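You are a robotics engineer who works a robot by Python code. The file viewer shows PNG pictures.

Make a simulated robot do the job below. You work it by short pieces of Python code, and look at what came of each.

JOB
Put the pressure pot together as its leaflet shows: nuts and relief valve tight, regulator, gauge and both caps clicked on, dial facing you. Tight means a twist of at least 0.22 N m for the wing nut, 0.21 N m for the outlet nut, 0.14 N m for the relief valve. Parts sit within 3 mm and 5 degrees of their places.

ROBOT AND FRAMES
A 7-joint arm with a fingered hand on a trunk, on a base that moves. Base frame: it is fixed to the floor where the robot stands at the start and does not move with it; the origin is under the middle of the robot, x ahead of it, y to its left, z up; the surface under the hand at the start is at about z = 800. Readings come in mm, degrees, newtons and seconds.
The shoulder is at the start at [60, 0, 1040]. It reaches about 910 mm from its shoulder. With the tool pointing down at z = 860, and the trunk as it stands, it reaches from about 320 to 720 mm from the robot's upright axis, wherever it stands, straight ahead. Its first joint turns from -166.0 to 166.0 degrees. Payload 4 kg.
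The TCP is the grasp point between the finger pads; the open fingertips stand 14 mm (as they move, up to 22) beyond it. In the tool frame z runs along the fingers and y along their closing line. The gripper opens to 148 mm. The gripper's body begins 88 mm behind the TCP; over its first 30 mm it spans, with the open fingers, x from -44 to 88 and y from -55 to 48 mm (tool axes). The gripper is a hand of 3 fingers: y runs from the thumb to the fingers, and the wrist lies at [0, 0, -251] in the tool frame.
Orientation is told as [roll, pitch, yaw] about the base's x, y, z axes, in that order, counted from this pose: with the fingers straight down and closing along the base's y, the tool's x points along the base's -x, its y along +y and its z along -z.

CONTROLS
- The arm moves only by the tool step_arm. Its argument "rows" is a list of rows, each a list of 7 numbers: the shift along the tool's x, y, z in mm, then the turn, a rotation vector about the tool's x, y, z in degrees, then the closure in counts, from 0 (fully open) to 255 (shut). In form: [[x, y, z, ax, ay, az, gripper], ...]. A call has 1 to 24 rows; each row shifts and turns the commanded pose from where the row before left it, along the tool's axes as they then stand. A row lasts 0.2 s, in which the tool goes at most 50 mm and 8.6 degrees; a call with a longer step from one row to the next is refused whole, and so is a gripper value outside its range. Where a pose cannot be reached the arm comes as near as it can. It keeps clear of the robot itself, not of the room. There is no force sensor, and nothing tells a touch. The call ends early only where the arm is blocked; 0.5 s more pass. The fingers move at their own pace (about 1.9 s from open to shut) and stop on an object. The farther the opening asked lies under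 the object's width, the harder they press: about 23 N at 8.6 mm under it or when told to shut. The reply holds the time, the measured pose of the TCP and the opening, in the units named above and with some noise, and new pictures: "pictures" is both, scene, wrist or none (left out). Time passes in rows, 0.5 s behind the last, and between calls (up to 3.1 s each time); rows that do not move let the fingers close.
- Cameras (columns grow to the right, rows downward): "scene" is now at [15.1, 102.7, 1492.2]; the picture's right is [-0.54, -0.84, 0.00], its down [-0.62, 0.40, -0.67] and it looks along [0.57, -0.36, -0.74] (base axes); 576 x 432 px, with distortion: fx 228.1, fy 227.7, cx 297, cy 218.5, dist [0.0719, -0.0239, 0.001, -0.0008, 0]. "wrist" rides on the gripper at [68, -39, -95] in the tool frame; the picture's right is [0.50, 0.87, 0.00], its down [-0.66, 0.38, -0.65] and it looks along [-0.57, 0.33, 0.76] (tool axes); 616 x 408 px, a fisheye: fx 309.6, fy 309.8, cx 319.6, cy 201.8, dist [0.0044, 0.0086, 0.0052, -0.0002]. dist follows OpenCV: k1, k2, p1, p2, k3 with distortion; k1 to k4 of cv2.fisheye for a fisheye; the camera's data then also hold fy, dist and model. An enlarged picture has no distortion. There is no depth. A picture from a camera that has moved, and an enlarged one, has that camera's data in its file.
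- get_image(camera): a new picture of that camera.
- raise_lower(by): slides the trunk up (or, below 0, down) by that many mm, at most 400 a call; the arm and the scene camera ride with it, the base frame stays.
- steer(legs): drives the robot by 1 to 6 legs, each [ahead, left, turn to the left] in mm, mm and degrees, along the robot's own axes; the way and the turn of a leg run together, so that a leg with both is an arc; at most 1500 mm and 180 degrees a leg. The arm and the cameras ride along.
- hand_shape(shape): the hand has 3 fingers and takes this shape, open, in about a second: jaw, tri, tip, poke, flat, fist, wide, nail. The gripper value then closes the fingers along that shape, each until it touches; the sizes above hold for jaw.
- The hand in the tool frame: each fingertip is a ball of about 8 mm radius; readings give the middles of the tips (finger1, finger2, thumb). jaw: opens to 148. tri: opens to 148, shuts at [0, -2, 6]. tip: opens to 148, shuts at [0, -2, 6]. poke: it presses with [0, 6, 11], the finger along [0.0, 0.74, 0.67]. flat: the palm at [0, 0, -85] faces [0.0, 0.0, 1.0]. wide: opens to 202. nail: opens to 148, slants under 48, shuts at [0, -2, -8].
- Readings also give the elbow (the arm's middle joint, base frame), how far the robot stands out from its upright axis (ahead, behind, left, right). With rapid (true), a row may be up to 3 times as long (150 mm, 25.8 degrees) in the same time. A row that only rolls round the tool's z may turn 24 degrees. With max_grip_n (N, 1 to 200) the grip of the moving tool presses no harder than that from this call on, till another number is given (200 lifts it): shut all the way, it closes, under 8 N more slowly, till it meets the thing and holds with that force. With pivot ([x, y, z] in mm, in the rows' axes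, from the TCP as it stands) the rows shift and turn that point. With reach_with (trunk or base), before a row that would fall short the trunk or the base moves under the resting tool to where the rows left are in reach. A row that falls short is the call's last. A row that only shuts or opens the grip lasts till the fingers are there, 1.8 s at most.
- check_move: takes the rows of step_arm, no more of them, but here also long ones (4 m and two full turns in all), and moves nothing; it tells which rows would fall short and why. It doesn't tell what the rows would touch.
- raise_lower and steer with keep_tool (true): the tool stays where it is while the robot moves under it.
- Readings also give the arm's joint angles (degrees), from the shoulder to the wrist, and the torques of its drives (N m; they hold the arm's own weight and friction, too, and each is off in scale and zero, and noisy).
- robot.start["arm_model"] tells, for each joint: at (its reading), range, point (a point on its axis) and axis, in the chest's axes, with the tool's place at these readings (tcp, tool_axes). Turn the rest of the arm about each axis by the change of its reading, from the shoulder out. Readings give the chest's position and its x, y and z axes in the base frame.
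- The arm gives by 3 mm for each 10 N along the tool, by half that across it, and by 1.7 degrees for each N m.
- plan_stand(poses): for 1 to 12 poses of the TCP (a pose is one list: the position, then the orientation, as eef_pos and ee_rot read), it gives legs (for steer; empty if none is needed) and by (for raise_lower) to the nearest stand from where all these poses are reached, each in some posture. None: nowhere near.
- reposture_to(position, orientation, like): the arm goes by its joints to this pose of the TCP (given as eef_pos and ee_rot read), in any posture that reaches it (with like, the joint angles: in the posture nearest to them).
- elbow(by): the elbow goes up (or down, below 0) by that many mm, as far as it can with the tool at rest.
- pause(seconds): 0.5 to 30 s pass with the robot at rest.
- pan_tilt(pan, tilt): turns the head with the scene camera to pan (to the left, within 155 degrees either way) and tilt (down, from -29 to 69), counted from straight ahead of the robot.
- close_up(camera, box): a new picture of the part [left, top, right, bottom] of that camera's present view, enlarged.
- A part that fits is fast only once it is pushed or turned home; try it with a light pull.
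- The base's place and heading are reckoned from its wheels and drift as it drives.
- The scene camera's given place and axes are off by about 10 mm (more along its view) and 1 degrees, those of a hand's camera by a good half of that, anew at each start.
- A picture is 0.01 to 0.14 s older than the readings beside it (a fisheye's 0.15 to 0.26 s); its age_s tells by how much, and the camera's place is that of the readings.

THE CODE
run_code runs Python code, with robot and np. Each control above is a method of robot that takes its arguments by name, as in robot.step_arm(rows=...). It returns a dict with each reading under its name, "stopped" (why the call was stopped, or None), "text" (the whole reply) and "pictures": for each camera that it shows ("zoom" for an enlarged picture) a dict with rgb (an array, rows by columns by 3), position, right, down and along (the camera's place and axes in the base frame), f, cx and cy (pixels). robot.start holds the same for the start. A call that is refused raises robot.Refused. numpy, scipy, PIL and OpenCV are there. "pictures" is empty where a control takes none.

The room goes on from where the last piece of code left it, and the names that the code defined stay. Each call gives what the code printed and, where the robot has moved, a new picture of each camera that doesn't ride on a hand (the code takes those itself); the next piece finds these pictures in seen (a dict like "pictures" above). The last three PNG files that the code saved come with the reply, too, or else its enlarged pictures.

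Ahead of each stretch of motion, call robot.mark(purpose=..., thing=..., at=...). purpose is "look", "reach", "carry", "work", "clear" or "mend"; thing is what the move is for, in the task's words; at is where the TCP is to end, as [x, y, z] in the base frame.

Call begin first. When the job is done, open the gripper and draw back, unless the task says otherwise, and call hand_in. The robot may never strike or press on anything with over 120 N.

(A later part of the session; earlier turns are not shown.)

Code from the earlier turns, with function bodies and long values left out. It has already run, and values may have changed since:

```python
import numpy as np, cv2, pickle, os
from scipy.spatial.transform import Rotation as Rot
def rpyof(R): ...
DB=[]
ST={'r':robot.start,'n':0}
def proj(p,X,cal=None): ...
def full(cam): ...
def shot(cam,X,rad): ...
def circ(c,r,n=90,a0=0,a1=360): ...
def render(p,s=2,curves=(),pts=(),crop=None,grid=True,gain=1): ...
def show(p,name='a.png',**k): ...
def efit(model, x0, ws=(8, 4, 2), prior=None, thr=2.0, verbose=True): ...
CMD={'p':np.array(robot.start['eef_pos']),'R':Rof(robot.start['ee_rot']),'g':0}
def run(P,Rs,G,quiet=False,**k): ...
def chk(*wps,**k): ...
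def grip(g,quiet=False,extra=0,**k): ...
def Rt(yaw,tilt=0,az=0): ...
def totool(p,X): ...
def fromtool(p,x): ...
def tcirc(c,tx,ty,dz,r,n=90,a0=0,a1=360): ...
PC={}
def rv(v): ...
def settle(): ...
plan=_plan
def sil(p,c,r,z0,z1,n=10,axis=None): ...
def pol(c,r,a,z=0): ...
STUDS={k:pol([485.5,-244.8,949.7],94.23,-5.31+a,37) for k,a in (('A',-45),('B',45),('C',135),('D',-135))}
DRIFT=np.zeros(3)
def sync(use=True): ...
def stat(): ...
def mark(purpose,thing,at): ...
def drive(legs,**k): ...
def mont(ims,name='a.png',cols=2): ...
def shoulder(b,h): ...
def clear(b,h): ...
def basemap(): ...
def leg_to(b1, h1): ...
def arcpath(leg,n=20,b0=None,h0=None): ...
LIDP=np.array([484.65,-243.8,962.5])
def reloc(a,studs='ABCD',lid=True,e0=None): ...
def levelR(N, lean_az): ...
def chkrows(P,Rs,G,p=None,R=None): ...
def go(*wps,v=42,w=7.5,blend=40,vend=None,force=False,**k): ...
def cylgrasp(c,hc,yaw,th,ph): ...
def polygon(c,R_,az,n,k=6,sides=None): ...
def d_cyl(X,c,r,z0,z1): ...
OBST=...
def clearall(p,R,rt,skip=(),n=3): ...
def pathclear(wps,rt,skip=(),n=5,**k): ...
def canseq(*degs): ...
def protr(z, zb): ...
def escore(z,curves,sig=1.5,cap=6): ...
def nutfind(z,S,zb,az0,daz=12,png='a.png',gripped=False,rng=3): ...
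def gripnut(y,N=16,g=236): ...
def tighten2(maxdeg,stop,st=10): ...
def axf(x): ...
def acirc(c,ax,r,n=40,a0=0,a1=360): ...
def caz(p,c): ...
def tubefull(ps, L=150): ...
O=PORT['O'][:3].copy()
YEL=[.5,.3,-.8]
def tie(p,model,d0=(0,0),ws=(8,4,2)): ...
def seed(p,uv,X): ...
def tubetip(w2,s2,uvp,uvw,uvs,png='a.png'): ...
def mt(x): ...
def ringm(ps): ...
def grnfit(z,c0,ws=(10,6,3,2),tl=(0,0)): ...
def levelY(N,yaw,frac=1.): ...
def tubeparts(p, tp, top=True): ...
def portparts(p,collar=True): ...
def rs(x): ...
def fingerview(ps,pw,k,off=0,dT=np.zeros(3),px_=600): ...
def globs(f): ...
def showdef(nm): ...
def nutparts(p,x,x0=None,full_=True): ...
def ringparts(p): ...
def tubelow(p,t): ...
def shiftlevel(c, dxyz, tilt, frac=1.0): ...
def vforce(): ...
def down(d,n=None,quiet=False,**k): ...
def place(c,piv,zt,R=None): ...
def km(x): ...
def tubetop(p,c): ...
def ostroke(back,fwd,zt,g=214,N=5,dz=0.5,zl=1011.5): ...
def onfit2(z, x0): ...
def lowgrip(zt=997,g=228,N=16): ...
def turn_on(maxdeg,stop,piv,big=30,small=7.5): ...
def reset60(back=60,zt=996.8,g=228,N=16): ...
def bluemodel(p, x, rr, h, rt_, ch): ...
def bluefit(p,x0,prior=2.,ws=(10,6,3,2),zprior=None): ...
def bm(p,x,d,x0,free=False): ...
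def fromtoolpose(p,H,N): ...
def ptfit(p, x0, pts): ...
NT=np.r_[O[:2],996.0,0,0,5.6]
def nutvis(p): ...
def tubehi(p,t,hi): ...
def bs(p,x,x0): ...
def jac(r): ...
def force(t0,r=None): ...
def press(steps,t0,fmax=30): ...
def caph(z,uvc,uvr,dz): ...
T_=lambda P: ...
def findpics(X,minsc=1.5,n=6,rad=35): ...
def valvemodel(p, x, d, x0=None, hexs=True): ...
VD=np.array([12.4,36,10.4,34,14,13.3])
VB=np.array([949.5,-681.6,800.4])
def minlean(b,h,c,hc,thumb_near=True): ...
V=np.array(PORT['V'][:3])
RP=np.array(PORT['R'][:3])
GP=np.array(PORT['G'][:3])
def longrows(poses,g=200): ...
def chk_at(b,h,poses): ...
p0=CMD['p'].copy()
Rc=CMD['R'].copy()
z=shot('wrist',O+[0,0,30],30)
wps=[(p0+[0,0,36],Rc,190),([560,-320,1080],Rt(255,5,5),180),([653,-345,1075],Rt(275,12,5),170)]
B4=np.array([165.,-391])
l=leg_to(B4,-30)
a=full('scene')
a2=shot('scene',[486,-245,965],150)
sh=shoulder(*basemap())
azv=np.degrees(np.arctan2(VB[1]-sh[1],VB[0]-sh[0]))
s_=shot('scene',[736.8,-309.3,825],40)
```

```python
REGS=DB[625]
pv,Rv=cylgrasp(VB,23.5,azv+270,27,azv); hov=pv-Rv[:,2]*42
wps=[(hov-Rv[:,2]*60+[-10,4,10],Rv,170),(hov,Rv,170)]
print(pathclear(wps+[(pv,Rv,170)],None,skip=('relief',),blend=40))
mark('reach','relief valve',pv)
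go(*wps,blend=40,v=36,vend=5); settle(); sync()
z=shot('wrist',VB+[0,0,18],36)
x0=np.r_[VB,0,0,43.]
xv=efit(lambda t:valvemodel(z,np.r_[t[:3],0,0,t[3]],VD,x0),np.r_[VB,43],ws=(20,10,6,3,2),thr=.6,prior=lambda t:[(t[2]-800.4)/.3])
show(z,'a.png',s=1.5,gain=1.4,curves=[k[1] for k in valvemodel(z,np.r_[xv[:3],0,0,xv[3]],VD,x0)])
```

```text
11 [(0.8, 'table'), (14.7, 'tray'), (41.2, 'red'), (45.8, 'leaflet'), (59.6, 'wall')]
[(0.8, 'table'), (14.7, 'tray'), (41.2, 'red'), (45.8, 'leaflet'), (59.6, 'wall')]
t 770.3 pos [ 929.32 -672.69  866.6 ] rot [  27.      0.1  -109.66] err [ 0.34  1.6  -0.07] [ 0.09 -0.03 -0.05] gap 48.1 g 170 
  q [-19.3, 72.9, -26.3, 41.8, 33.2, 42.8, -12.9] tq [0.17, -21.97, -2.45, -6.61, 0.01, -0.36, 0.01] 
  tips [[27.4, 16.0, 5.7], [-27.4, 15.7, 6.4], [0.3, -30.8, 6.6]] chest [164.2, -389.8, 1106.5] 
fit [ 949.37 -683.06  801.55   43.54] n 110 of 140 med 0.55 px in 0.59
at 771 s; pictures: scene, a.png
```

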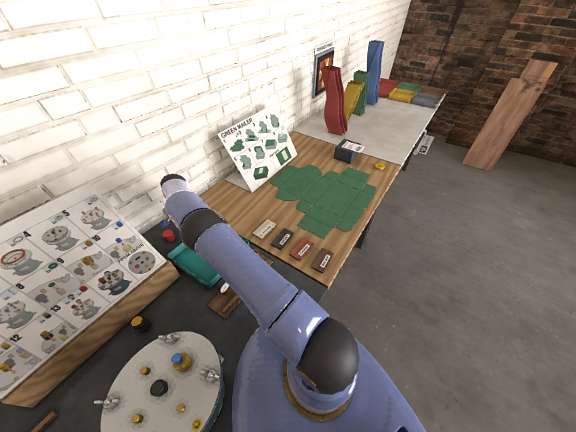

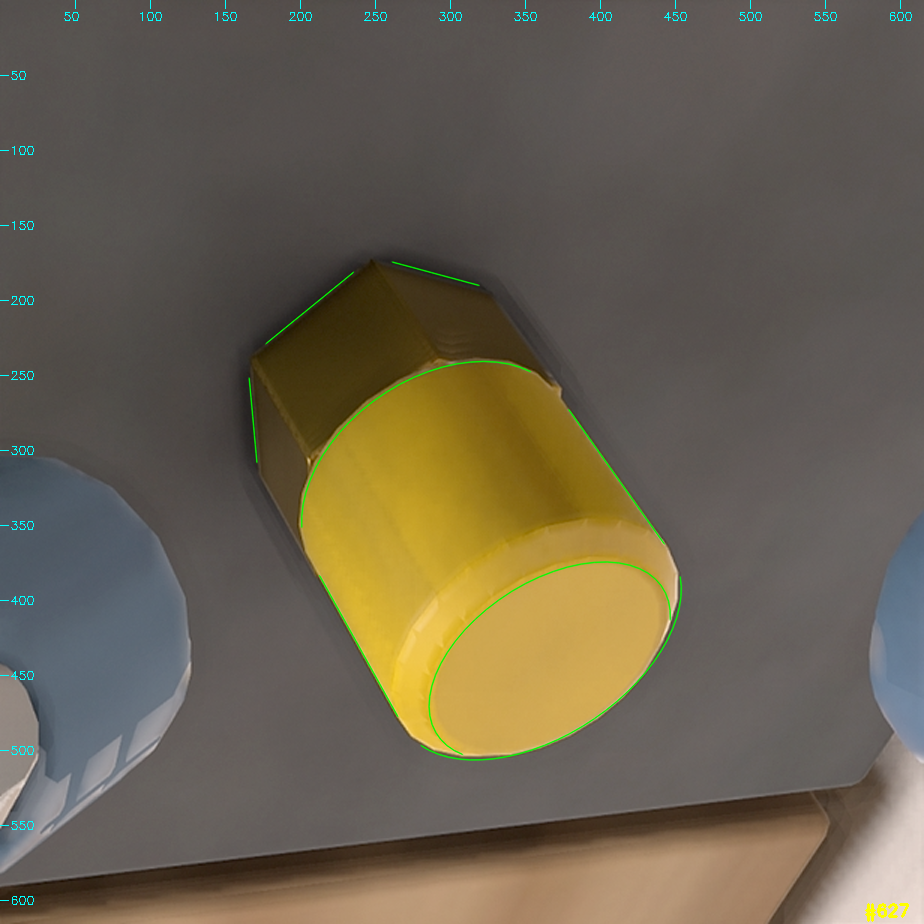

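```python
def valvemodel(p,x,d,x0=None,hexs=True,sides=True,far=True,near=65):
    rr,h,rt_,hc,hh,RH=d; x0=x if x0 is None else x0; a=caz(p,x0); Q=rv([x[3],x[4],0]); f=lambda P:x[:3]+P@Q.T
    T=lambda dz,r,n,a0,a1:tcirc(x[:3],x[3],x[4],dz,r,n,a+a0,a+a1)
    out=[(p,T(h,rt_,30,-100,100),0),(p,T(hc,rr,24,-60,60),0),(p,T(hh,rr,24,-near,near),0,YEL)]
    if far: out+=[(p,T(h,rt_,12,150,210),0,YEL),(p,T(hc,rr,8,95,125),0,YEL),(p,T(hc,rr,8,235,265),0,YEL)]
    if sides: out+=[(p,s_,0,YEL) for s_ in sil(p,x[:3],rr,hh+2,hc-1,10,Q@[0,0,1.])]
    if hexs:
        sd=[k for k in range(6) if abs((x0[5]+30+60*k-a+180)%360-180)<75]
        out+=[(p,f(c_),0) for c_ in polygon([0,0,0],RH,x[5],6,k=10,sides=sd)]
    return out
t=efit(lambda t:valvemodel(z,np.r_[t[:2],800.6,0,0,t[2]],t[3:],x0),np.r_[xv[:2]+[0,.5],43,VD+[0,.5,0,0,.5,0]],ws=(8,5,3,2),thr=.4)
VD=t[3:]; VB=np.r_[t[:2],800.6]; VAZ=t[2]
show(z,'a.png',s=1.5,gain=1.4,curves=[k[1] for k in valvemodel(z,np.r_[VB,0,0,VAZ],VD,x0)])
pv=VB+[0,0,25.8]-Rv@[0,1.0,6]
print(pathclear([(pv-Rv[:,2]*14,Rv,186),(pv,Rv,192)],None,skip=('relief',),blend=6,v=12),chk((pv,Rv,192)))
```

```text
fit [ 948.71 -682.23   43.19   12.3    37.19   10.31   35.22   15.66   12.32] n 142 of 156 med 0.25 px in 0.84
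6 [(5.7, 'table'), (16.9, 'tray'), (42.5, 'red'), (54.8, 'leaflet'), (65.4, 'wall')]
3 rows: every row is in reach
fingertips at the last pose, as now bent (base frame): [[968.0, -668.0, 833.0], [948.0, -721.0, 834.0], [918.0, -680.0, 812.0]]
[(5.7, 'table'), (16.9, 'tray'), (42.5, 'red'), (54.8, 'leaflet'), (65.4, 'wall')] None
at 771 s; pictures: scene, a.png
```

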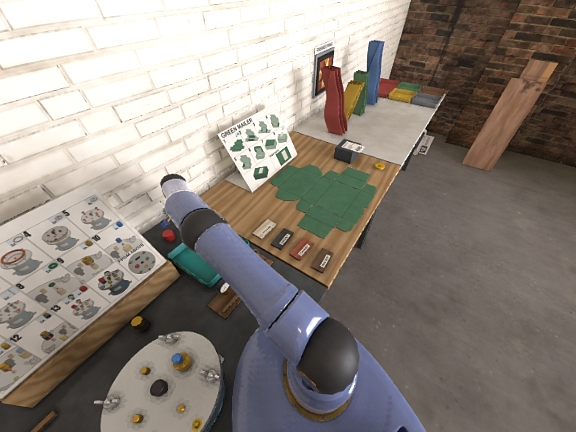

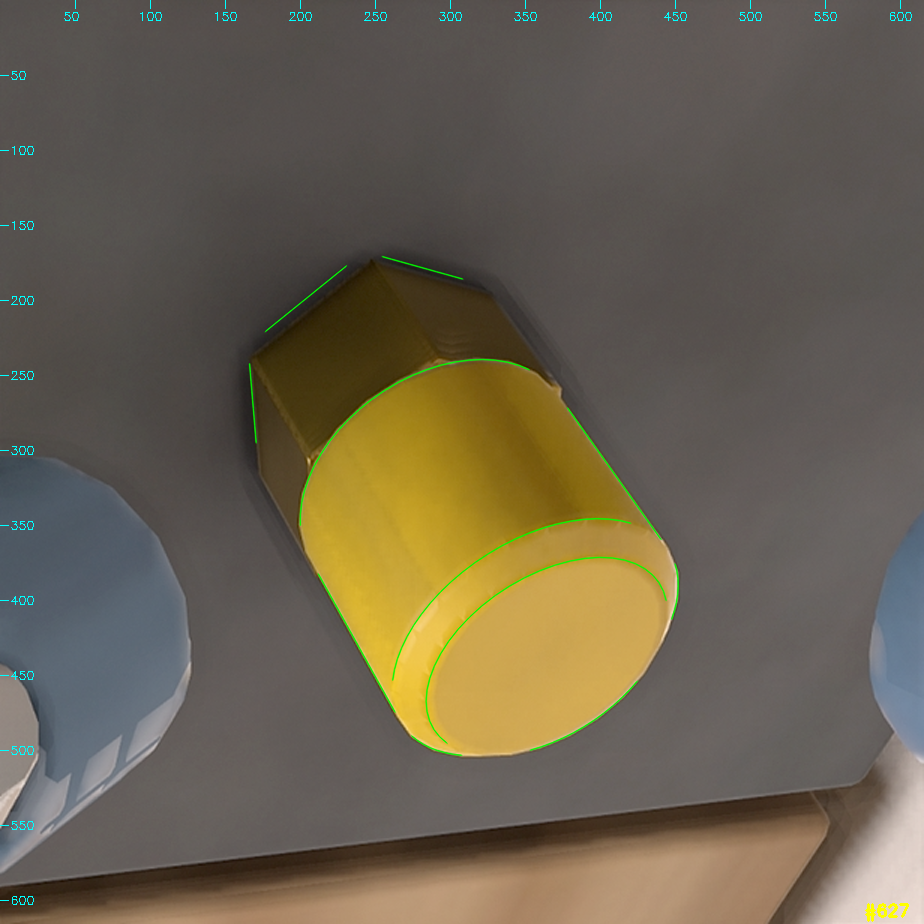

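```python
VD=np.array([12.3,36,10.3,34.02,14.4,13.3]); VB=np.r_[t[:2],801.8]
pv=VB+[0,0,25.4]-Rv@[0,1.0,6]
go((pv-Rv[:,2]*14,Rv,184),(pv,Rv,190),blend=6,v=12,vend=3,quiet=True); settle(); sync()
z=shot('wrist',VB+[0,0,18],36); x0=np.r_[VB,0,0,VAZ]
xv=efit(lambda t:valvemodel(z,np.r_[t[:3],0,0,VAZ],VD,x0,hexs=False,sides=False),VB,ws=(12,8,4,2),thr=.6,prior=lambda t:[(t[2]-801.8)/.5]); print(totool(z,xv+[0,0,25.4])); stat()
show(z,'a.png',s=1.5,gain=1.4,curves=[k[1] for k in valvemodel(z,np.r_[xv[:3],0,0,VAZ],VD,x0)])
```

```text
fit [ 948.94 -682.16  801.27] n 98 of 106 med 0.25 px in 0.74
[0.07 0.68 6.6 ]
t 772.8 pos [ 946.31 -681.1   832.7 ] rot [  27.      0.1  -109.66] err [ 0.8  -0.08  0.46] [ 0.08 -0.02 -0.05] gap 38.7 g 190 
  q [-14.9, 85.6, -27.9, 20.3, 31.7, 49.7, -6.3] tq [0.06, -22.74, -1.51, -6.25, 0.02, -0.41, -0.01] 
  tips [[22.9, 12.7, 5.8], [-22.5, 13.6, 6.4], [-0.4, -27.0, 5.3]] chest [164.2, -389.8, 1106.5]
at 773 s; pictures: scene, a.png
```

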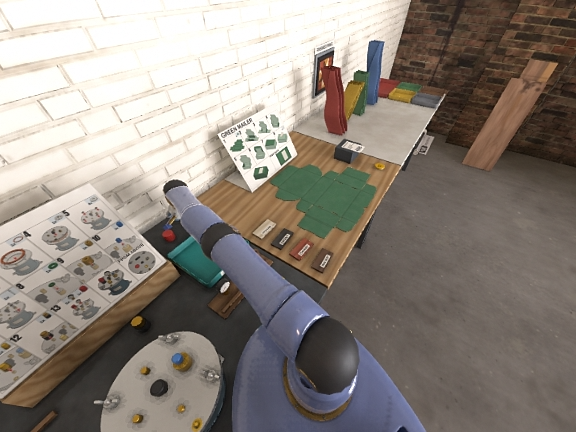

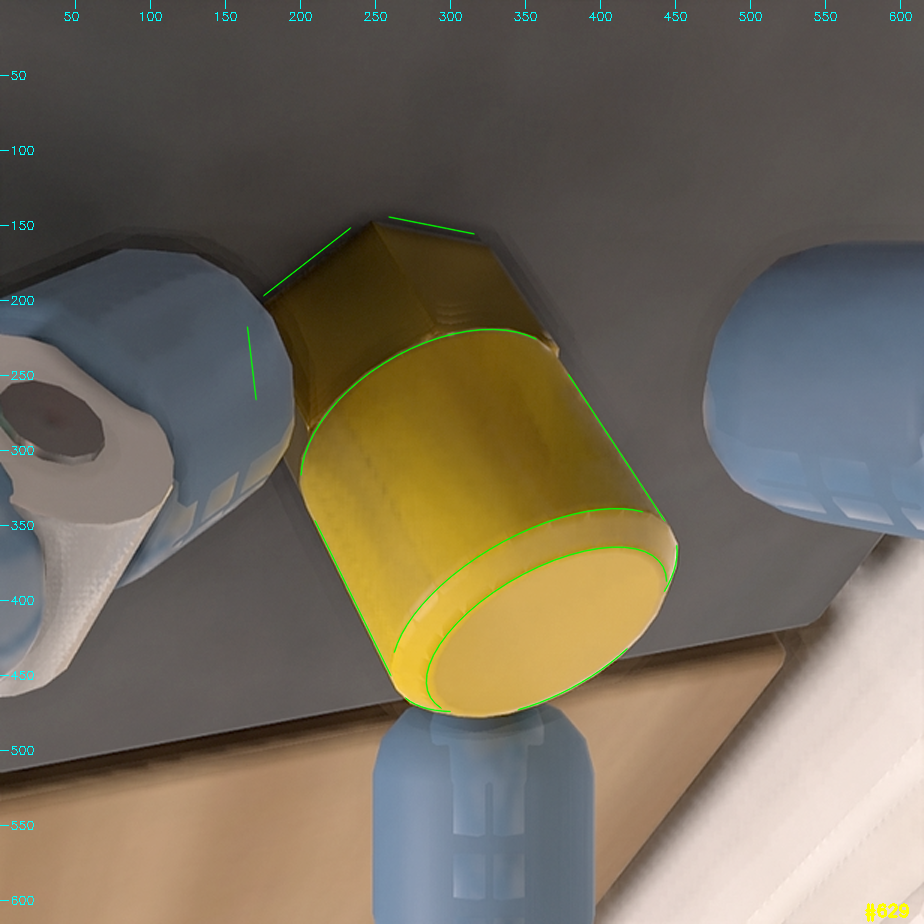

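```python
grip(228,max_grip_n=10); settle()
z=shot('wrist',VB+[0,0,18],36)
def vfit(z,x0,ws=(14,8,4,2),pr=8.):
    def m(t): return valvemodel(z,np.r_[t,x0[5]],VD,x0,hexs=False,sides=False,near=40)
    t=efit(m,x0[:5],ws=ws,thr=.6,prior=lambda t:(t[3:]-x0[3:5])/pr); x=np.r_[t,x0[5]]
    H=totool(z,x[:3]); N=(rv([x[3],x[4],0])@[0,0,1.])@z['TR']; print('tool bottom',H,'axis',np.round(N,3)); return x,H,N
xv1,VH,VN=vfit(z,np.r_[xv,0,0,VAZ])
show(z,'a.png',s=1.5,gain=1.4,curves=[k[1] for k in valvemodel(z,xv1,VD,x0)])
```

```text
t 773.9 pos [ 946.31 -681.1   832.8 ] rot [  27.      0.1  -109.66] err [ 0.8  -0.08  0.56] [ 0.08 -0.02 -0.05] gap 25.5 g 228 
  q [-14.9, 85.6, -27.9, 20.3, 31.7, 49.7, -6.3] tq [0.19, -22.37, -1.54, -6.4, 0.0, -0.38, 0.0] 
  tips [[16.8, 9.4, 5.3], [-17.4, 10.0, 5.1], [0.1, -18.2, 5.0]] chest [164.2, -389.8, 1106.5] 
fit [ 950.59 -682.85  801.92   -1.33   -4.11] n 87 of 106 med 0.25 px in 0.83
tool bottom [-0.02 -8.97 29.46] axis [-0.    0.39 -0.92]
at 774 s; pictures: scene, a.png
```

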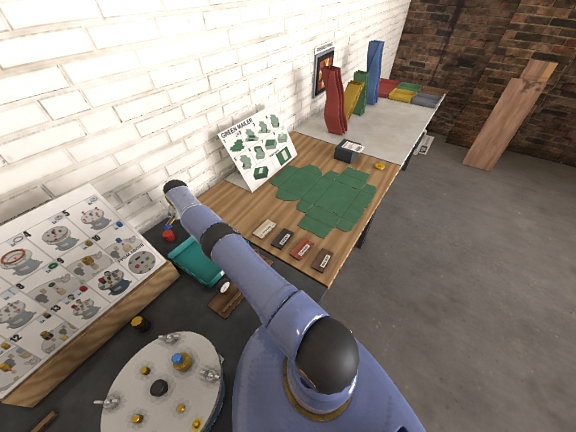

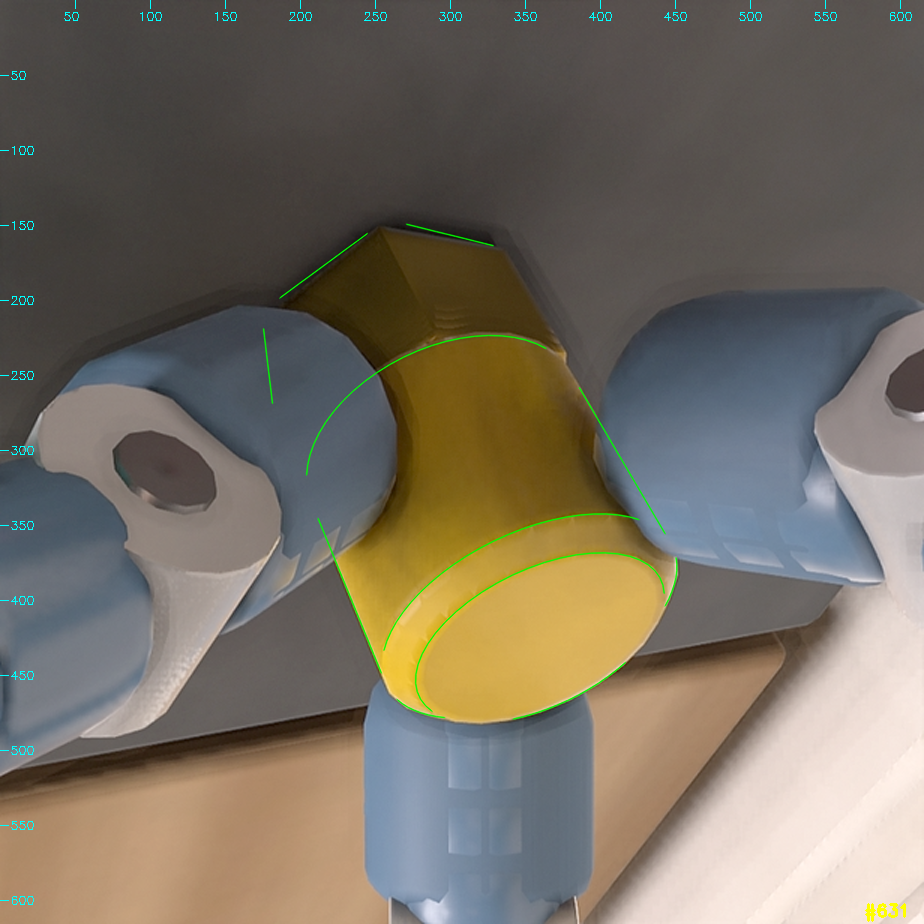

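```python
p0=CMD['p'].copy()
RV=levelR(VN,125); hov=V+[0,0,9]-RV@VH; print(rpyof(RV),hov)
wps=[(p0+[-16,6,45],levelR(VN,160),228),([760,-590,1010],levelR(VN,158),228),([580,-380,1085],levelR(VN,142),228),(hov+[10,-12,62],RV,228),(hov+[0,0,22],RV,228),(hov,RV,228)]
print(pathclear(wps,20,skip=('relief','table'),blend=45,v=38))
P_,Rs_,G_=plan(wps,blend=45,v=38); B_=np.array([a_+b_@VH for a_,b_ in zip(P_,Rs_)])
print({k:round(float(np.min(d_cyl(B_,*OBST[k]))-13.3),1) for k in ('flange','wnD','wnA','knob','tube','onut','tray')}, chkrows(P_,Rs_,G_))
print(pathclear([(hov,RV,228),(hov-[0,0,17],RV,228)],24,skip=('relief','table','V')))
```

```text
[  22.69   -0.11 -144.73] [ 428.17 -236.02 1013.97]
24 [(14.8, 'wnC'), (16.8, 'knob'), (21.9, 'V'), (28.6, 'pin'), (28.7, 'wnD')]
[(14.8, 'wnC'), (16.8, 'knob'), (21.9, 'V'), (28.6, 'pin'), (28.7, 'wnD')]
{'flange': 7.0, 'wnD': 34.2, 'wnA': 47.9, 'knob': 28.3, 'tube': 11.4, 'onut': 38.4, 'tray': 45.4} every row is in reach
19 [(-18.5, 'wnA'), (-17.1, 'flange'), (-10.0, 'leaflet'), (-10.0, 'onut'), (-3.3, 'O')]
[(-18.5, 'wnA'), (-17.1, 'flange'), (-10.0, 'leaflet'), (-10.0, 'onut'), (-3.3, 'O')]
at 774 s; pictures: scene
```

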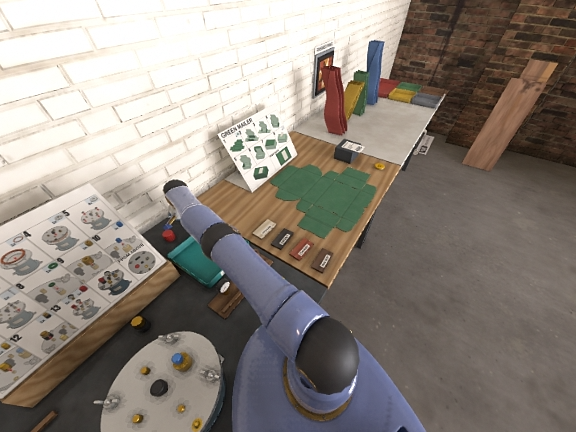

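```python
print(sorted((round(v,1),k) for k,v in clearall(hov-[0,0,17],RV,24,skip=('V','relief')).items())[:4])
mark('carry','relief valve',hov-[0,0,15])
go(*wps,blend=45,v=38,vend=3); settle(); sync()
z=shot('wrist',V+[0,0,18],38); s2=shot('scene',V+[0,0,18],40)
x0=np.r_[fromtoolpose(z,VH,VN),VAZ-35]
xv2,VH2,VN2=vfit(z,x0)
mont([render(z,s=1.4,gain=1.4,curves=[k[1] for k in valvemodel(z,xv2,VD,x0)]+[circ(V,3.9),circ(V-[0,0,11.7],5)]),render(s2,s=1.7,curves=[circ(V,3.9),circ(V-[0,0,11.7],5),circ(xv2[:3],12.3),circ(xv2[:3]+[0,0,36],10.3)])],'a.png')
```

```text
[(3.9, 'wnC'), (5.2, 'knob'), (10.9, 'flange'), (16.0, 'wnD')]
t 779.6 pos [ 427.72 -235.75 1014.  ] rot [  23.     -0.3  -144.66] err [-0.45  0.26  0.03] [-0.36 -0.02  0.07] gap 24.0 g 228 
  q [-120.2, 2.5, -31.4, 131.7, -23.3, 58.2, 128.0] tq [0.42, -5.63, -0.38, -5.6, -0.26, 0.22, -0.04] 
  tips [[14.6, 8.3, 5.8], [-17.0, 10.0, 5.5], [0.2, -17.1, 5.4]] chest [164.3, -390.3, 1107.1] 
fit [ 431.65 -240.05  983.88   -5.84   -4.14] n 77 of 106 med 0.33 px in 0.82
tool bottom [ 0.7  -6.59 29.78] axis [-0.    0.27 -0.96]
montage scaled 0.9448416751787538
at 780 s; pictures: scene, a.png
```

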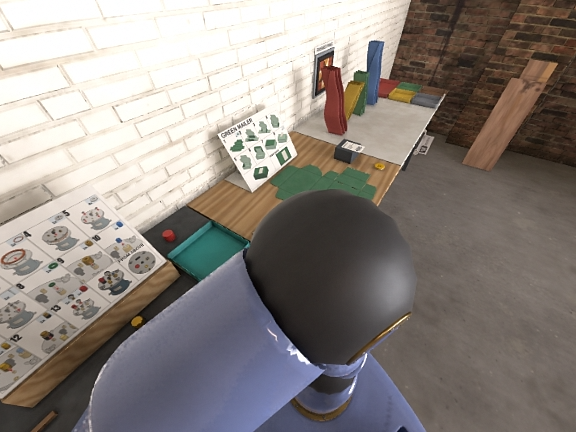

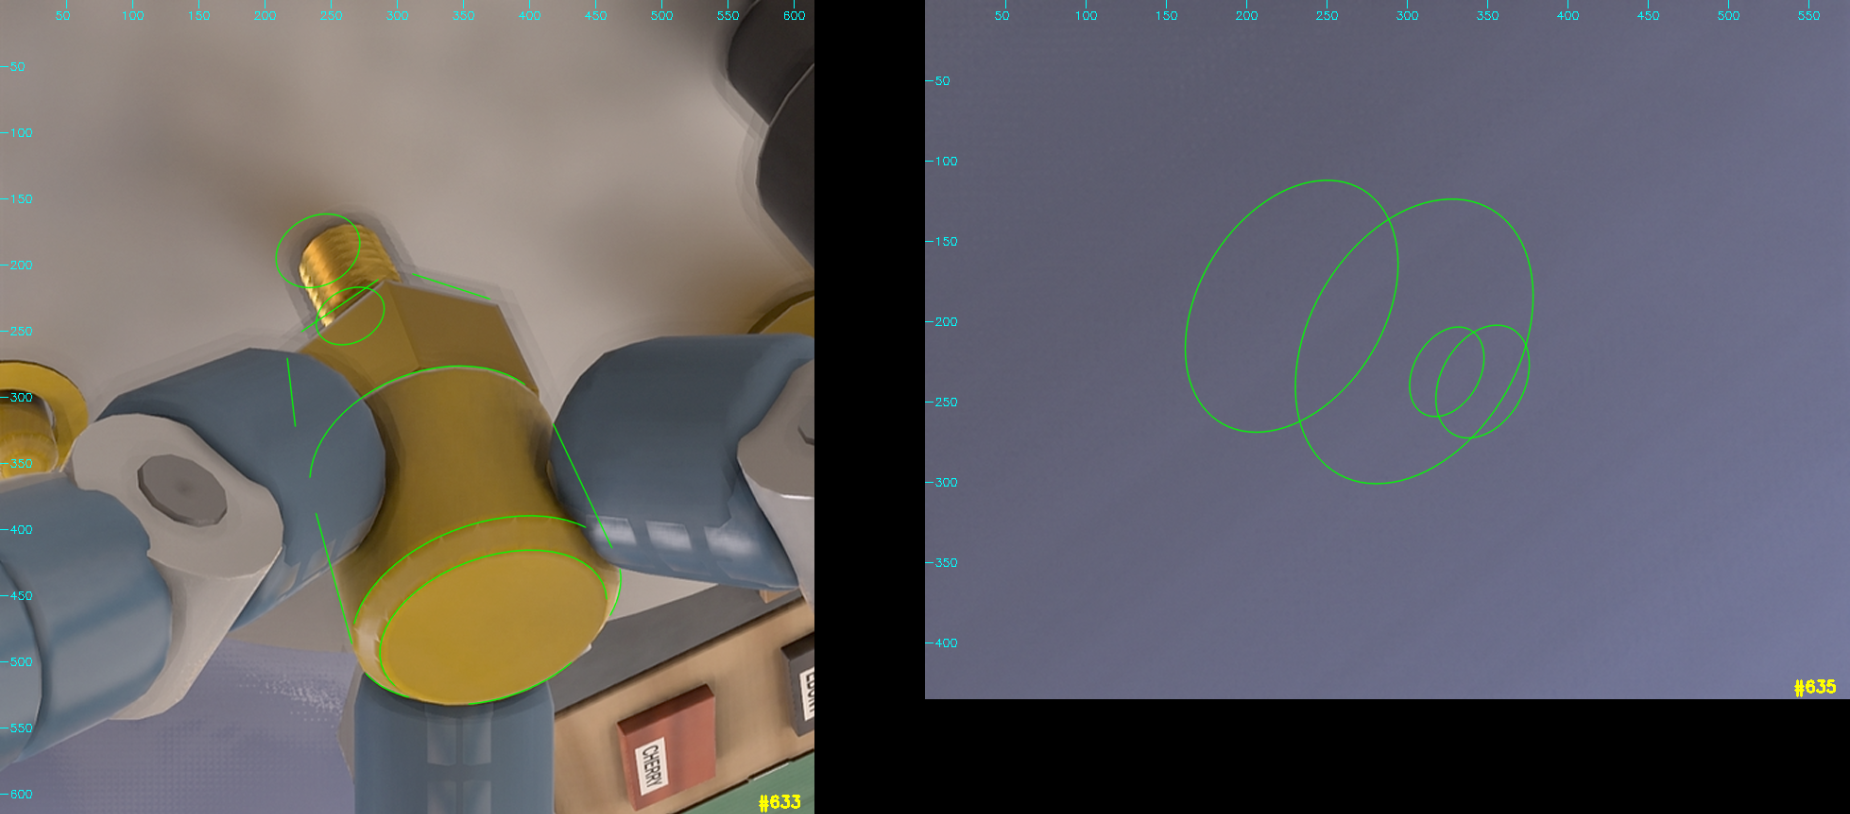

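```python
w=full('wrist')
feats=lambda:[circ(V-[0,0,11.7],5),circ(np.r_[LIDP[:2],998.7],12.9),circ(LIDP,110.19),circ([391.9,-236.1,962.6],9),circ(NT[:3],15.6),circ(STUDS['C'],3),circ(STUDS['D'],3),circ(RP,5.9)]
show(w,'a.png',s=2.8,gain=1.3,curves=feats())
showdef('portm')
```

```text
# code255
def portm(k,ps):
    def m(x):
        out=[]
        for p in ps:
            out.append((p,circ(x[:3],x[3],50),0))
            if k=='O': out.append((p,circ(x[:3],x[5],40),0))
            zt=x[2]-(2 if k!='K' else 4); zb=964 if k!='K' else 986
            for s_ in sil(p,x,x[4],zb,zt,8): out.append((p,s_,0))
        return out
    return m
at 780 s; pictures: a.png
```

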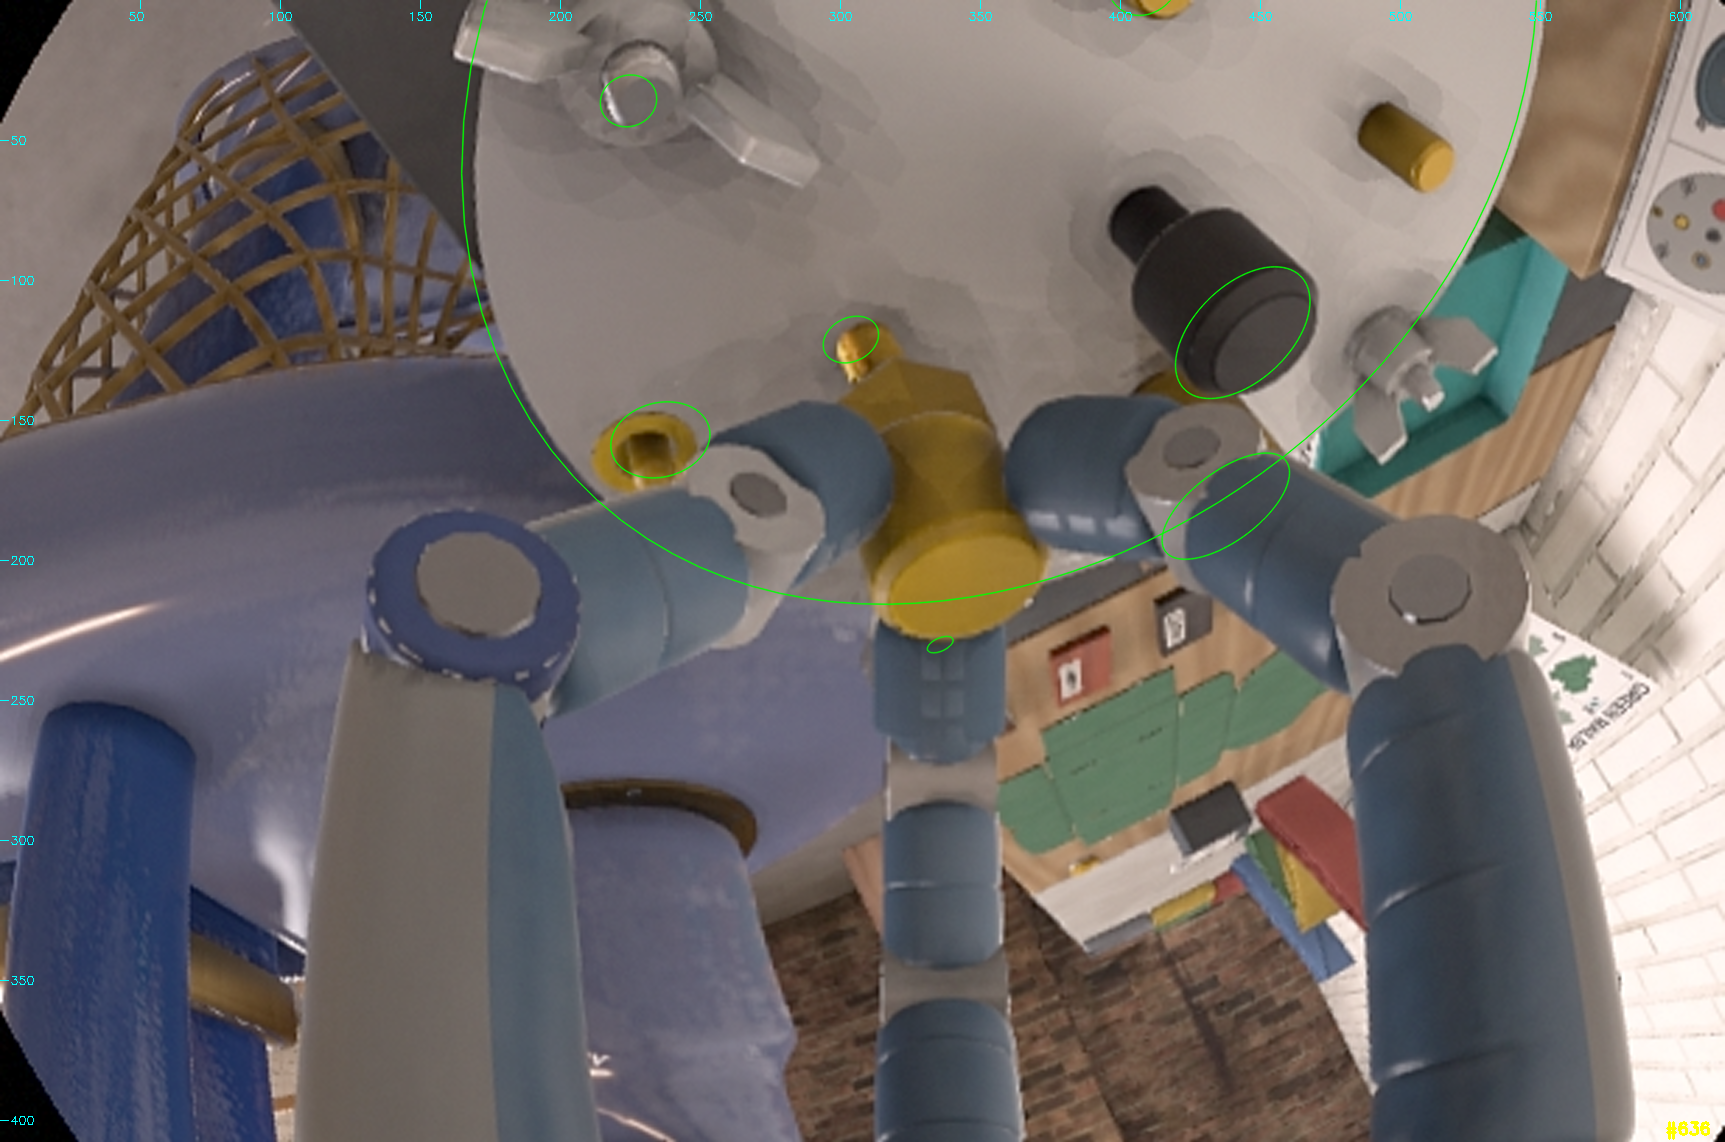

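```python
def vstud(p,arc=75):
    a=caz(p,V); return [(p,circ([V[0],V[1],962.6],4.98,24,a-arc,a+arc),0,YEL)]+[(p,s_,0,YEL) for s_ in sil(p,V,4.95,963.5,968,8)]
def gport(p,c=None):
    c=GP if c is None else c; a=caz(p,c); return [(p,circ([c[0],c[1],962.6],5.95,20,a-75,a+75),0,YEL)]+[(p,s_,0,YEL) for s_ in sil(p,c,5.95,964,977,8)]
def tie6(ps,model,k0,ws=(10,6,3,2),sr=.25,thr=1.):
    key=(ps['cam'],ps['n'])
    def m(k): PC[key]=np.array(k); return model()
    k=efit(m,k0,ws=ws,thr=thr,prior=lambda k:np.r_[k[:3]/sr*2]); m(k); return k
zg=shot('wrist',GP-[0,0,8],16); zv=shot('wrist',V-[0,0,4],16); zl1=shot('wrist',pol(LIDP,110,150),45); zl2=shot('wrist',pol(LIDP,110,0),45)
mod=lambda:vstud(zv)+gport(zg)+[(zl1,circ(LIDP,110.19,30,135,172),0),(zl2,circ(LIDP,110.19,30,-18,18),0)]
d0=seed(zv,proj(zv,V)[0]+(np.array([263,198])-proj(z,V-[0,0,11.7])[0])*zv['f']/z['f'],V); print(d0)
k=tie6(zv,mod,np.r_[0,0,0,d0,0],ws=(20,10,5,3))
mont([render(p_,s=.75,gain=1.3,curves=[q[1] for q in mod() if q[0] is p_]) for p_ in (zv,zg,zl1,zl2)],'a.png',4)
print('hand true - CMD',k[3:],'rot',k[:3])
```

```text
[-2.22  3.7 ]
fit [-0.3  -0.19 -0.16 -1.94  1.68 -1.91] n 121 of 136 med 0.39 px in 0.74
hand true - CMD [-1.94  1.68 -1.91] rot [-0.3  -0.19 -0.16]
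at 780 s; pictures: a.png
```

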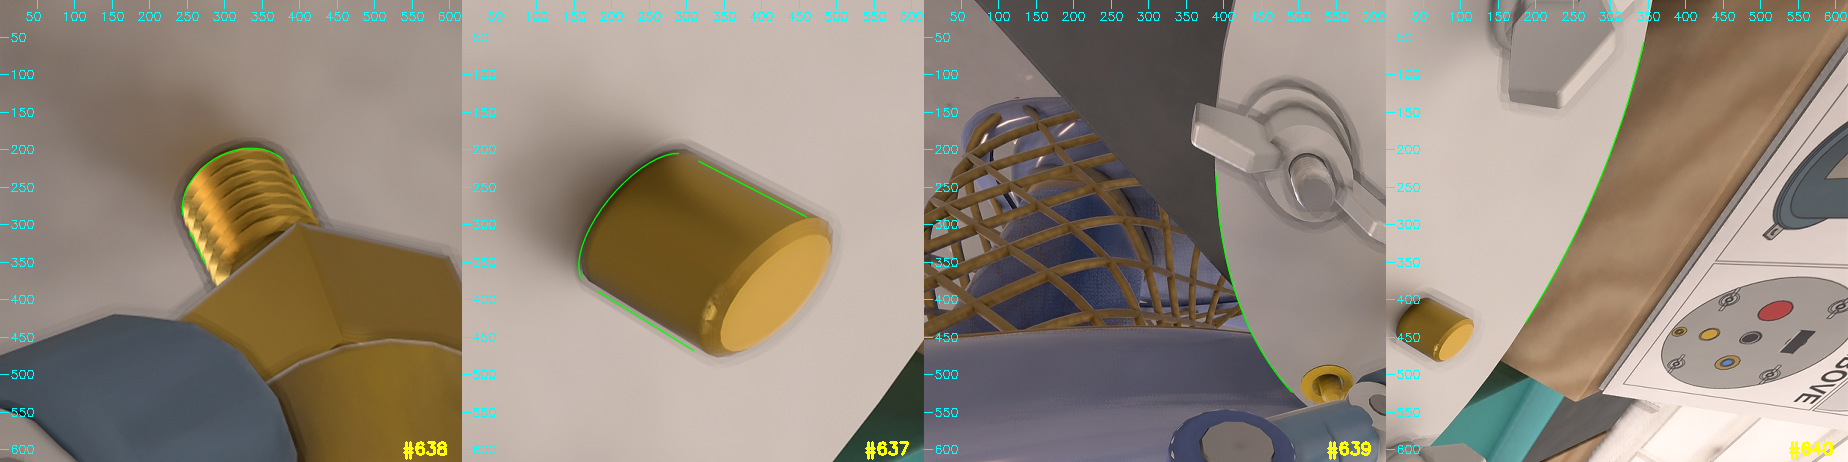

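```python
zk=shot('wrist',np.r_[LIDP[:2],985],30); za_=shot('wrist',STUDS['A']-[0,0,5],25); zc_=shot('wrist',STUDS['C']-[0,0,5],16)
def knobp(p):
    c=np.r_[LIDP[:2],0]; a=caz(p,c); return [(p,s_,0) for s_ in sil(p,c,12.94,985,997,8)]+[(p,s_,0) for s_ in sil(p,c,7.0,964,968,5)][:0]
mod2=lambda:mod()+knobp(zk)+[(za_,circ(STUDS['A'],2.95,20),0),(zc_,circ(STUDS['C'],2.95,20),0),(zg,circ(GP+[0,0,.8],4.95,30),0)]
for sr in (.05,.25):
    k=tie6(zv,mod2,k,ws=(10,5,3),sr=sr); xx=fromtool(z,[0.1,-6.4,30.6]); print(sr,'valve bottom (untied)',xx, 'tied', CMD['p']+k[3:]+rv(k[:3])@CMD['R']@np.array([0.1,-6.4,30.6])-V)
mont([render(p_,s=.75,gain=1.3,curves=[q[1] for q in mod2() if q[0] is p_]) for p_ in (zv,zg,zl1,zl2,zk,za_,zc_)],'a.png',4)
```

```text
fit [-0.53 -0.3  -0.18 -2.06  1.46 -2.44] n 197 of 222 med 0.68 px in 0.51
0.05 valve bottom (untied) [ 431.45 -240.79  983.2 ] tied [-0.35 -1.03  6.49]
fit [-0.52 -0.3  -0.18 -2.07  1.47 -2.43] n 199 of 222 med 0.78 px in 0.48
0.25 valve bottom (untied) [ 431.45 -240.79  983.2 ] tied [-0.35 -1.03  6.5 ]
at 780 s; pictures: a.png
```

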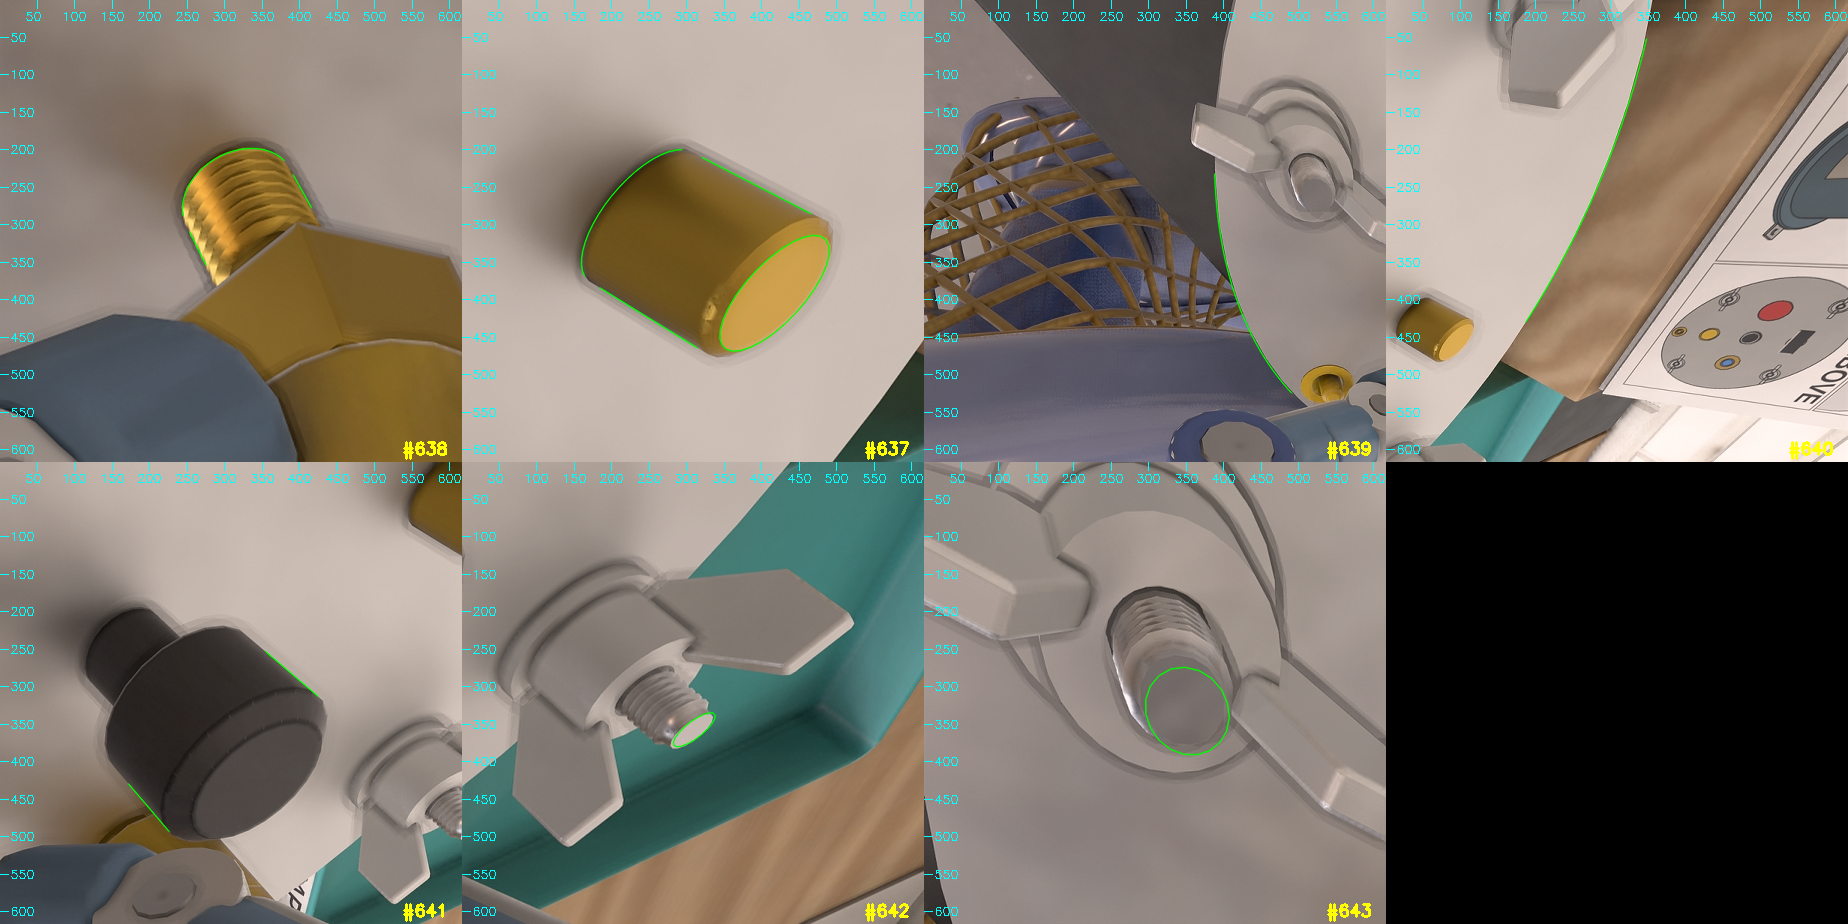

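```python
KV=k.copy()
def vpred(N,H,dt,tau=14.9):
    th=np.arctan2(N[1],-N[2]); th2=th*np.exp(-dt/tau); Q=Rot.from_rotvec([th2-th,0,0]).as_matrix()
    N2=Q@N
    if abs(np.arctan2(N2[1],-N2[2])-th2)>1e-3: Q=Q.T; N2=Q@N
    g=H+25.0*N; return N2,g-25.0*N2
Hn=np.array([0.1,-6.4,30.6]); N3,H3=vpred(VN2,Hn,3.0); print(N3,H3)
Qk=rv(KV[:3]); Rtrue=levelR(N3,125); Rcmd=Qk.T@Rtrue
pcmd=V+[0,0,3.5]-Rtrue@H3-KV[3:]
go((pcmd,Rcmd,228),v=3,w=3.5,vend=1.5,quiet=True); settle()
z=shot('wrist',V+[0,0,16],36); zv=shot('wrist',V-[0,0,4],16); zg=shot('wrist',GP-[0,0,8],16); zk=shot('wrist',np.r_[LIDP[:2],985],30); zl1=shot('wrist',pol(LIDP,110,150),45); zl2=shot('wrist',pol(LIDP,110,0),45); za_=shot('wrist',STUDS['A']-[0,0,5],25)
x0=np.r_[fromtoolpose(z,H3,N3),VAZ-35]
xv3,VH3,VN3=vfit(z,x0); stat()
mod3=lambda:[vstud(zv,60)[0]]+gport(zg)+[(zl1,circ(LIDP,110.19,30,135,172),0),(zl2,circ(LIDP,110.19,30,-18,18),0)]+knobp(zk)+[(za_,circ(STUDS['A'],2.95,20),0),(zg,circ(GP+[0,0,.8],4.95,30),0)]
k=tie6(zv,mod3,KV,ws=(14,8,4,3))
xt=CMD['p']+k[3:]+rv(k[:3])@CMD['R']@VH3; print('bottom - V',xt-V,'axis',rv(k[:3])@CMD['R']@VN3)
mont([render(z,s=1.4,gain=1.4,curves=[q[1] for q in valvemodel(z,np.r_[xt,xv3[3:5]+k[:2],xv3[5]],VD,x0)]+[circ(V,3.9)]),render(zv,s=1.4,gain=1.3,curves=[q[1] for q in vstud(zv)])],'a.png')
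```

```text
[-0.    0.22 -0.98] [ 0.1 -5.2 30.9]
fit [ 431.39 -239.62  980.21    2.09    1.33] n 84 of 106 med 0.28 px in 0.89
tool bottom [-0.14 -5.56 30.86] axis [-0.    0.25 -0.97]
t 781.9 pos [ 430.65 -238.72 1011.1 ] rot [  12.1    -0.1  -144.16] err [-0.27 -0.05 -0.45] [-0.    0.03  0.06] gap 24.6 g 228 
  q [-115.9, -2.3, -34.7, 133.7, -16.3, 52.9, 116.1] tq [0.14, -4.53, 0.07, -5.8, -0.22, 0.13, 0.02] 
  tips [[14.6, 8.3, 5.8], [-17.0, 9.1, 4.8], [0.6, -18.1, 4.3]] chest [164.4, -390.2, 1107.1] 
fit [-0.21  0.01 -0.32 -2.26  1.72 -1.97] n 169 of 186 med 0.84 px in 0.45
bottom - V [-0.77  0.57  3.91] axis [ 0.02 -0.03  1.  ]
at 782 s; pictures: scene, a.png
```

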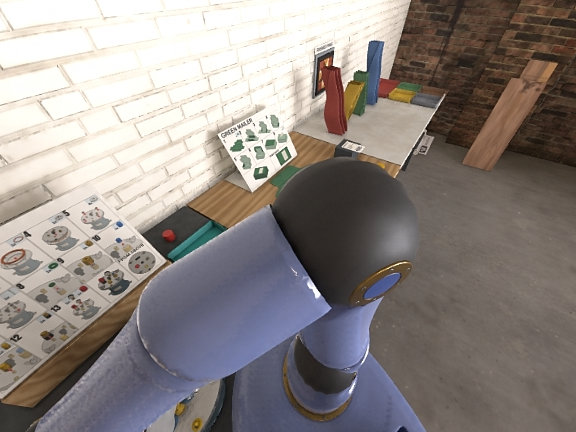

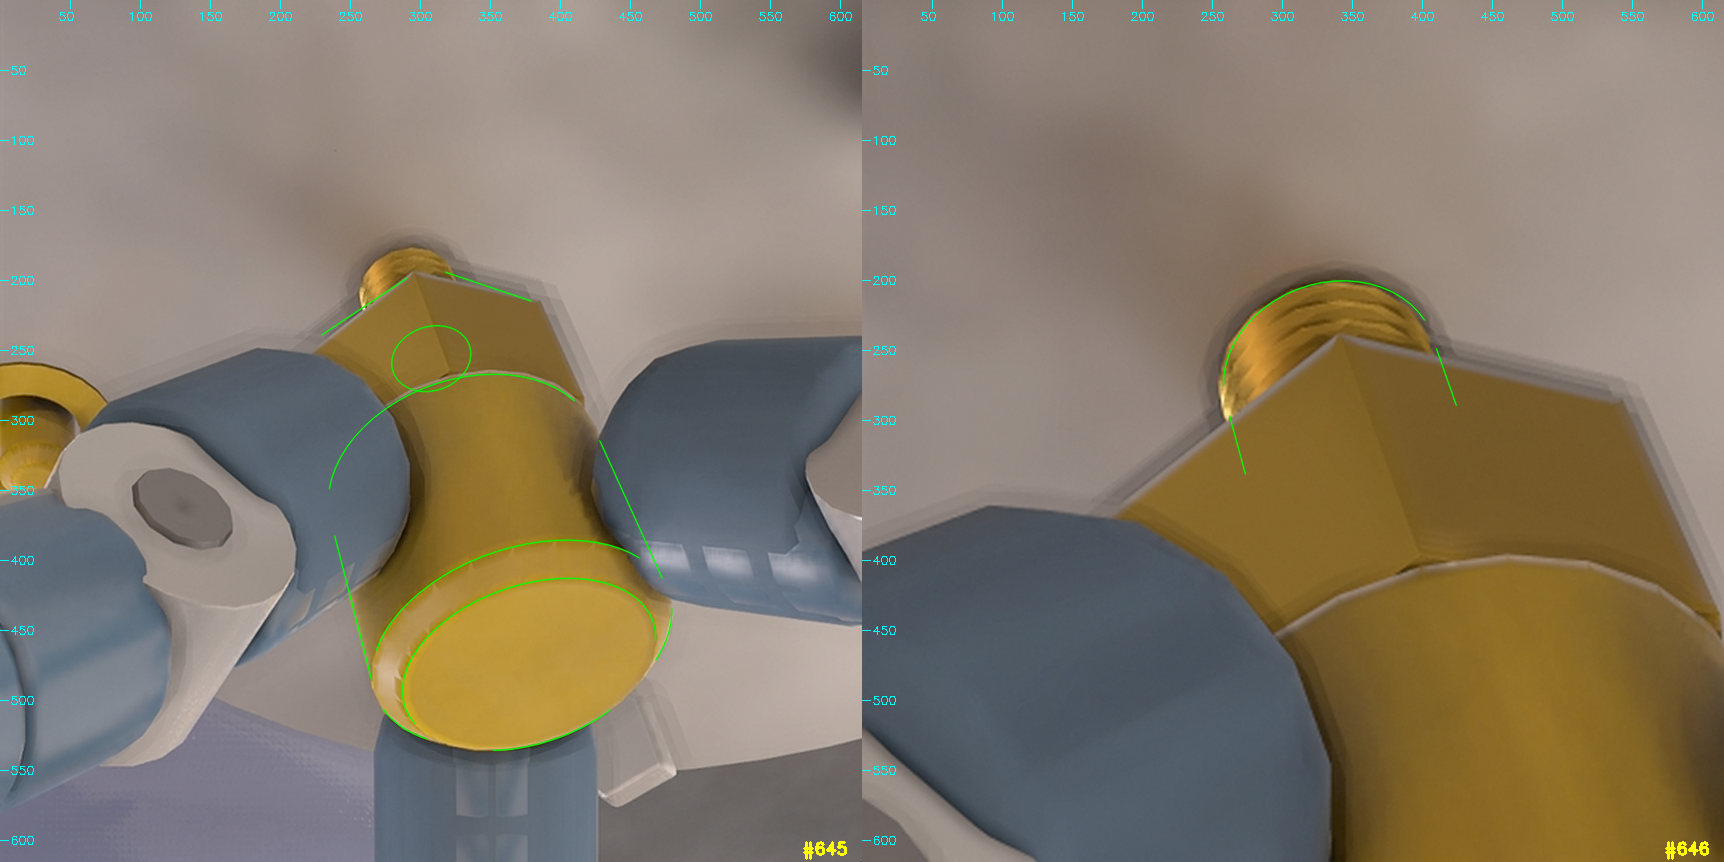

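```python
t0=np.array(ST['r']['joint torques']); p=CMD['p'].copy(); ZH=p[2]
c=CMD['p']+CMD['R']@VH3; p1,R1=shiftlevel(c,np.array([.55,-.3,0]),(1.9,1.3),.45)
run(np.array([p1+[0,0,-d] for d in (1.8,3.3,4.8,6.3,7.6)]),[R1]*5,[228]*5,quiet=True); F=force(t0); print(F)
if F[2]<2.5: press([1.8,1.6,1.5,1.5],t0,2.5)
z=shot('wrist',V+[0,0,10],36); print(ZH-CMD['p'][2])
x0=np.r_[fromtoolpose(z,VH3,VN3),VAZ-35]; xv4,VH4,VN4=vfit(z,x0)
show(z,'a.png',s=1.4,gain=1.4,curves=[q[1] for q in valvemodel(z,xv4,VD,x0)])
```

```text
[-0.14  0.1   0.5  -0.03]
z 1002.1 F [ 0.1  0.5 -1.2] err [-0.2  1.5 -0.6] [[14.6, 8.3, 5.8], [-17.0, 9.1, 4.8], [0.6, -18.1, 4.3]]
z 1000.5 F [-1.   1.1  1. ] err [-0.1  0.8 -0.2] [[14.6, 8.3, 5.8], [-17.0, 9.1, 4.8], [0.6, -18.1, 4.3]]
z 999.0 F [-1.7  2.1  4.2] err [-0.1  0.9  1. ] [[14.6, 8.3, 5.8], [-17.0, 9.1, 4.8], [0.6, -18.1, 4.3]]
12.524099883790427
fit [ 431.89 -238.61  968.42    0.36   -0.04] n 80 of 106 med 0.27 px in 0.91
tool bottom [ 0.59 -6.46 29.92] axis [-0.01  0.23 -0.97]
at 785 s; pictures: scene, a.png
```

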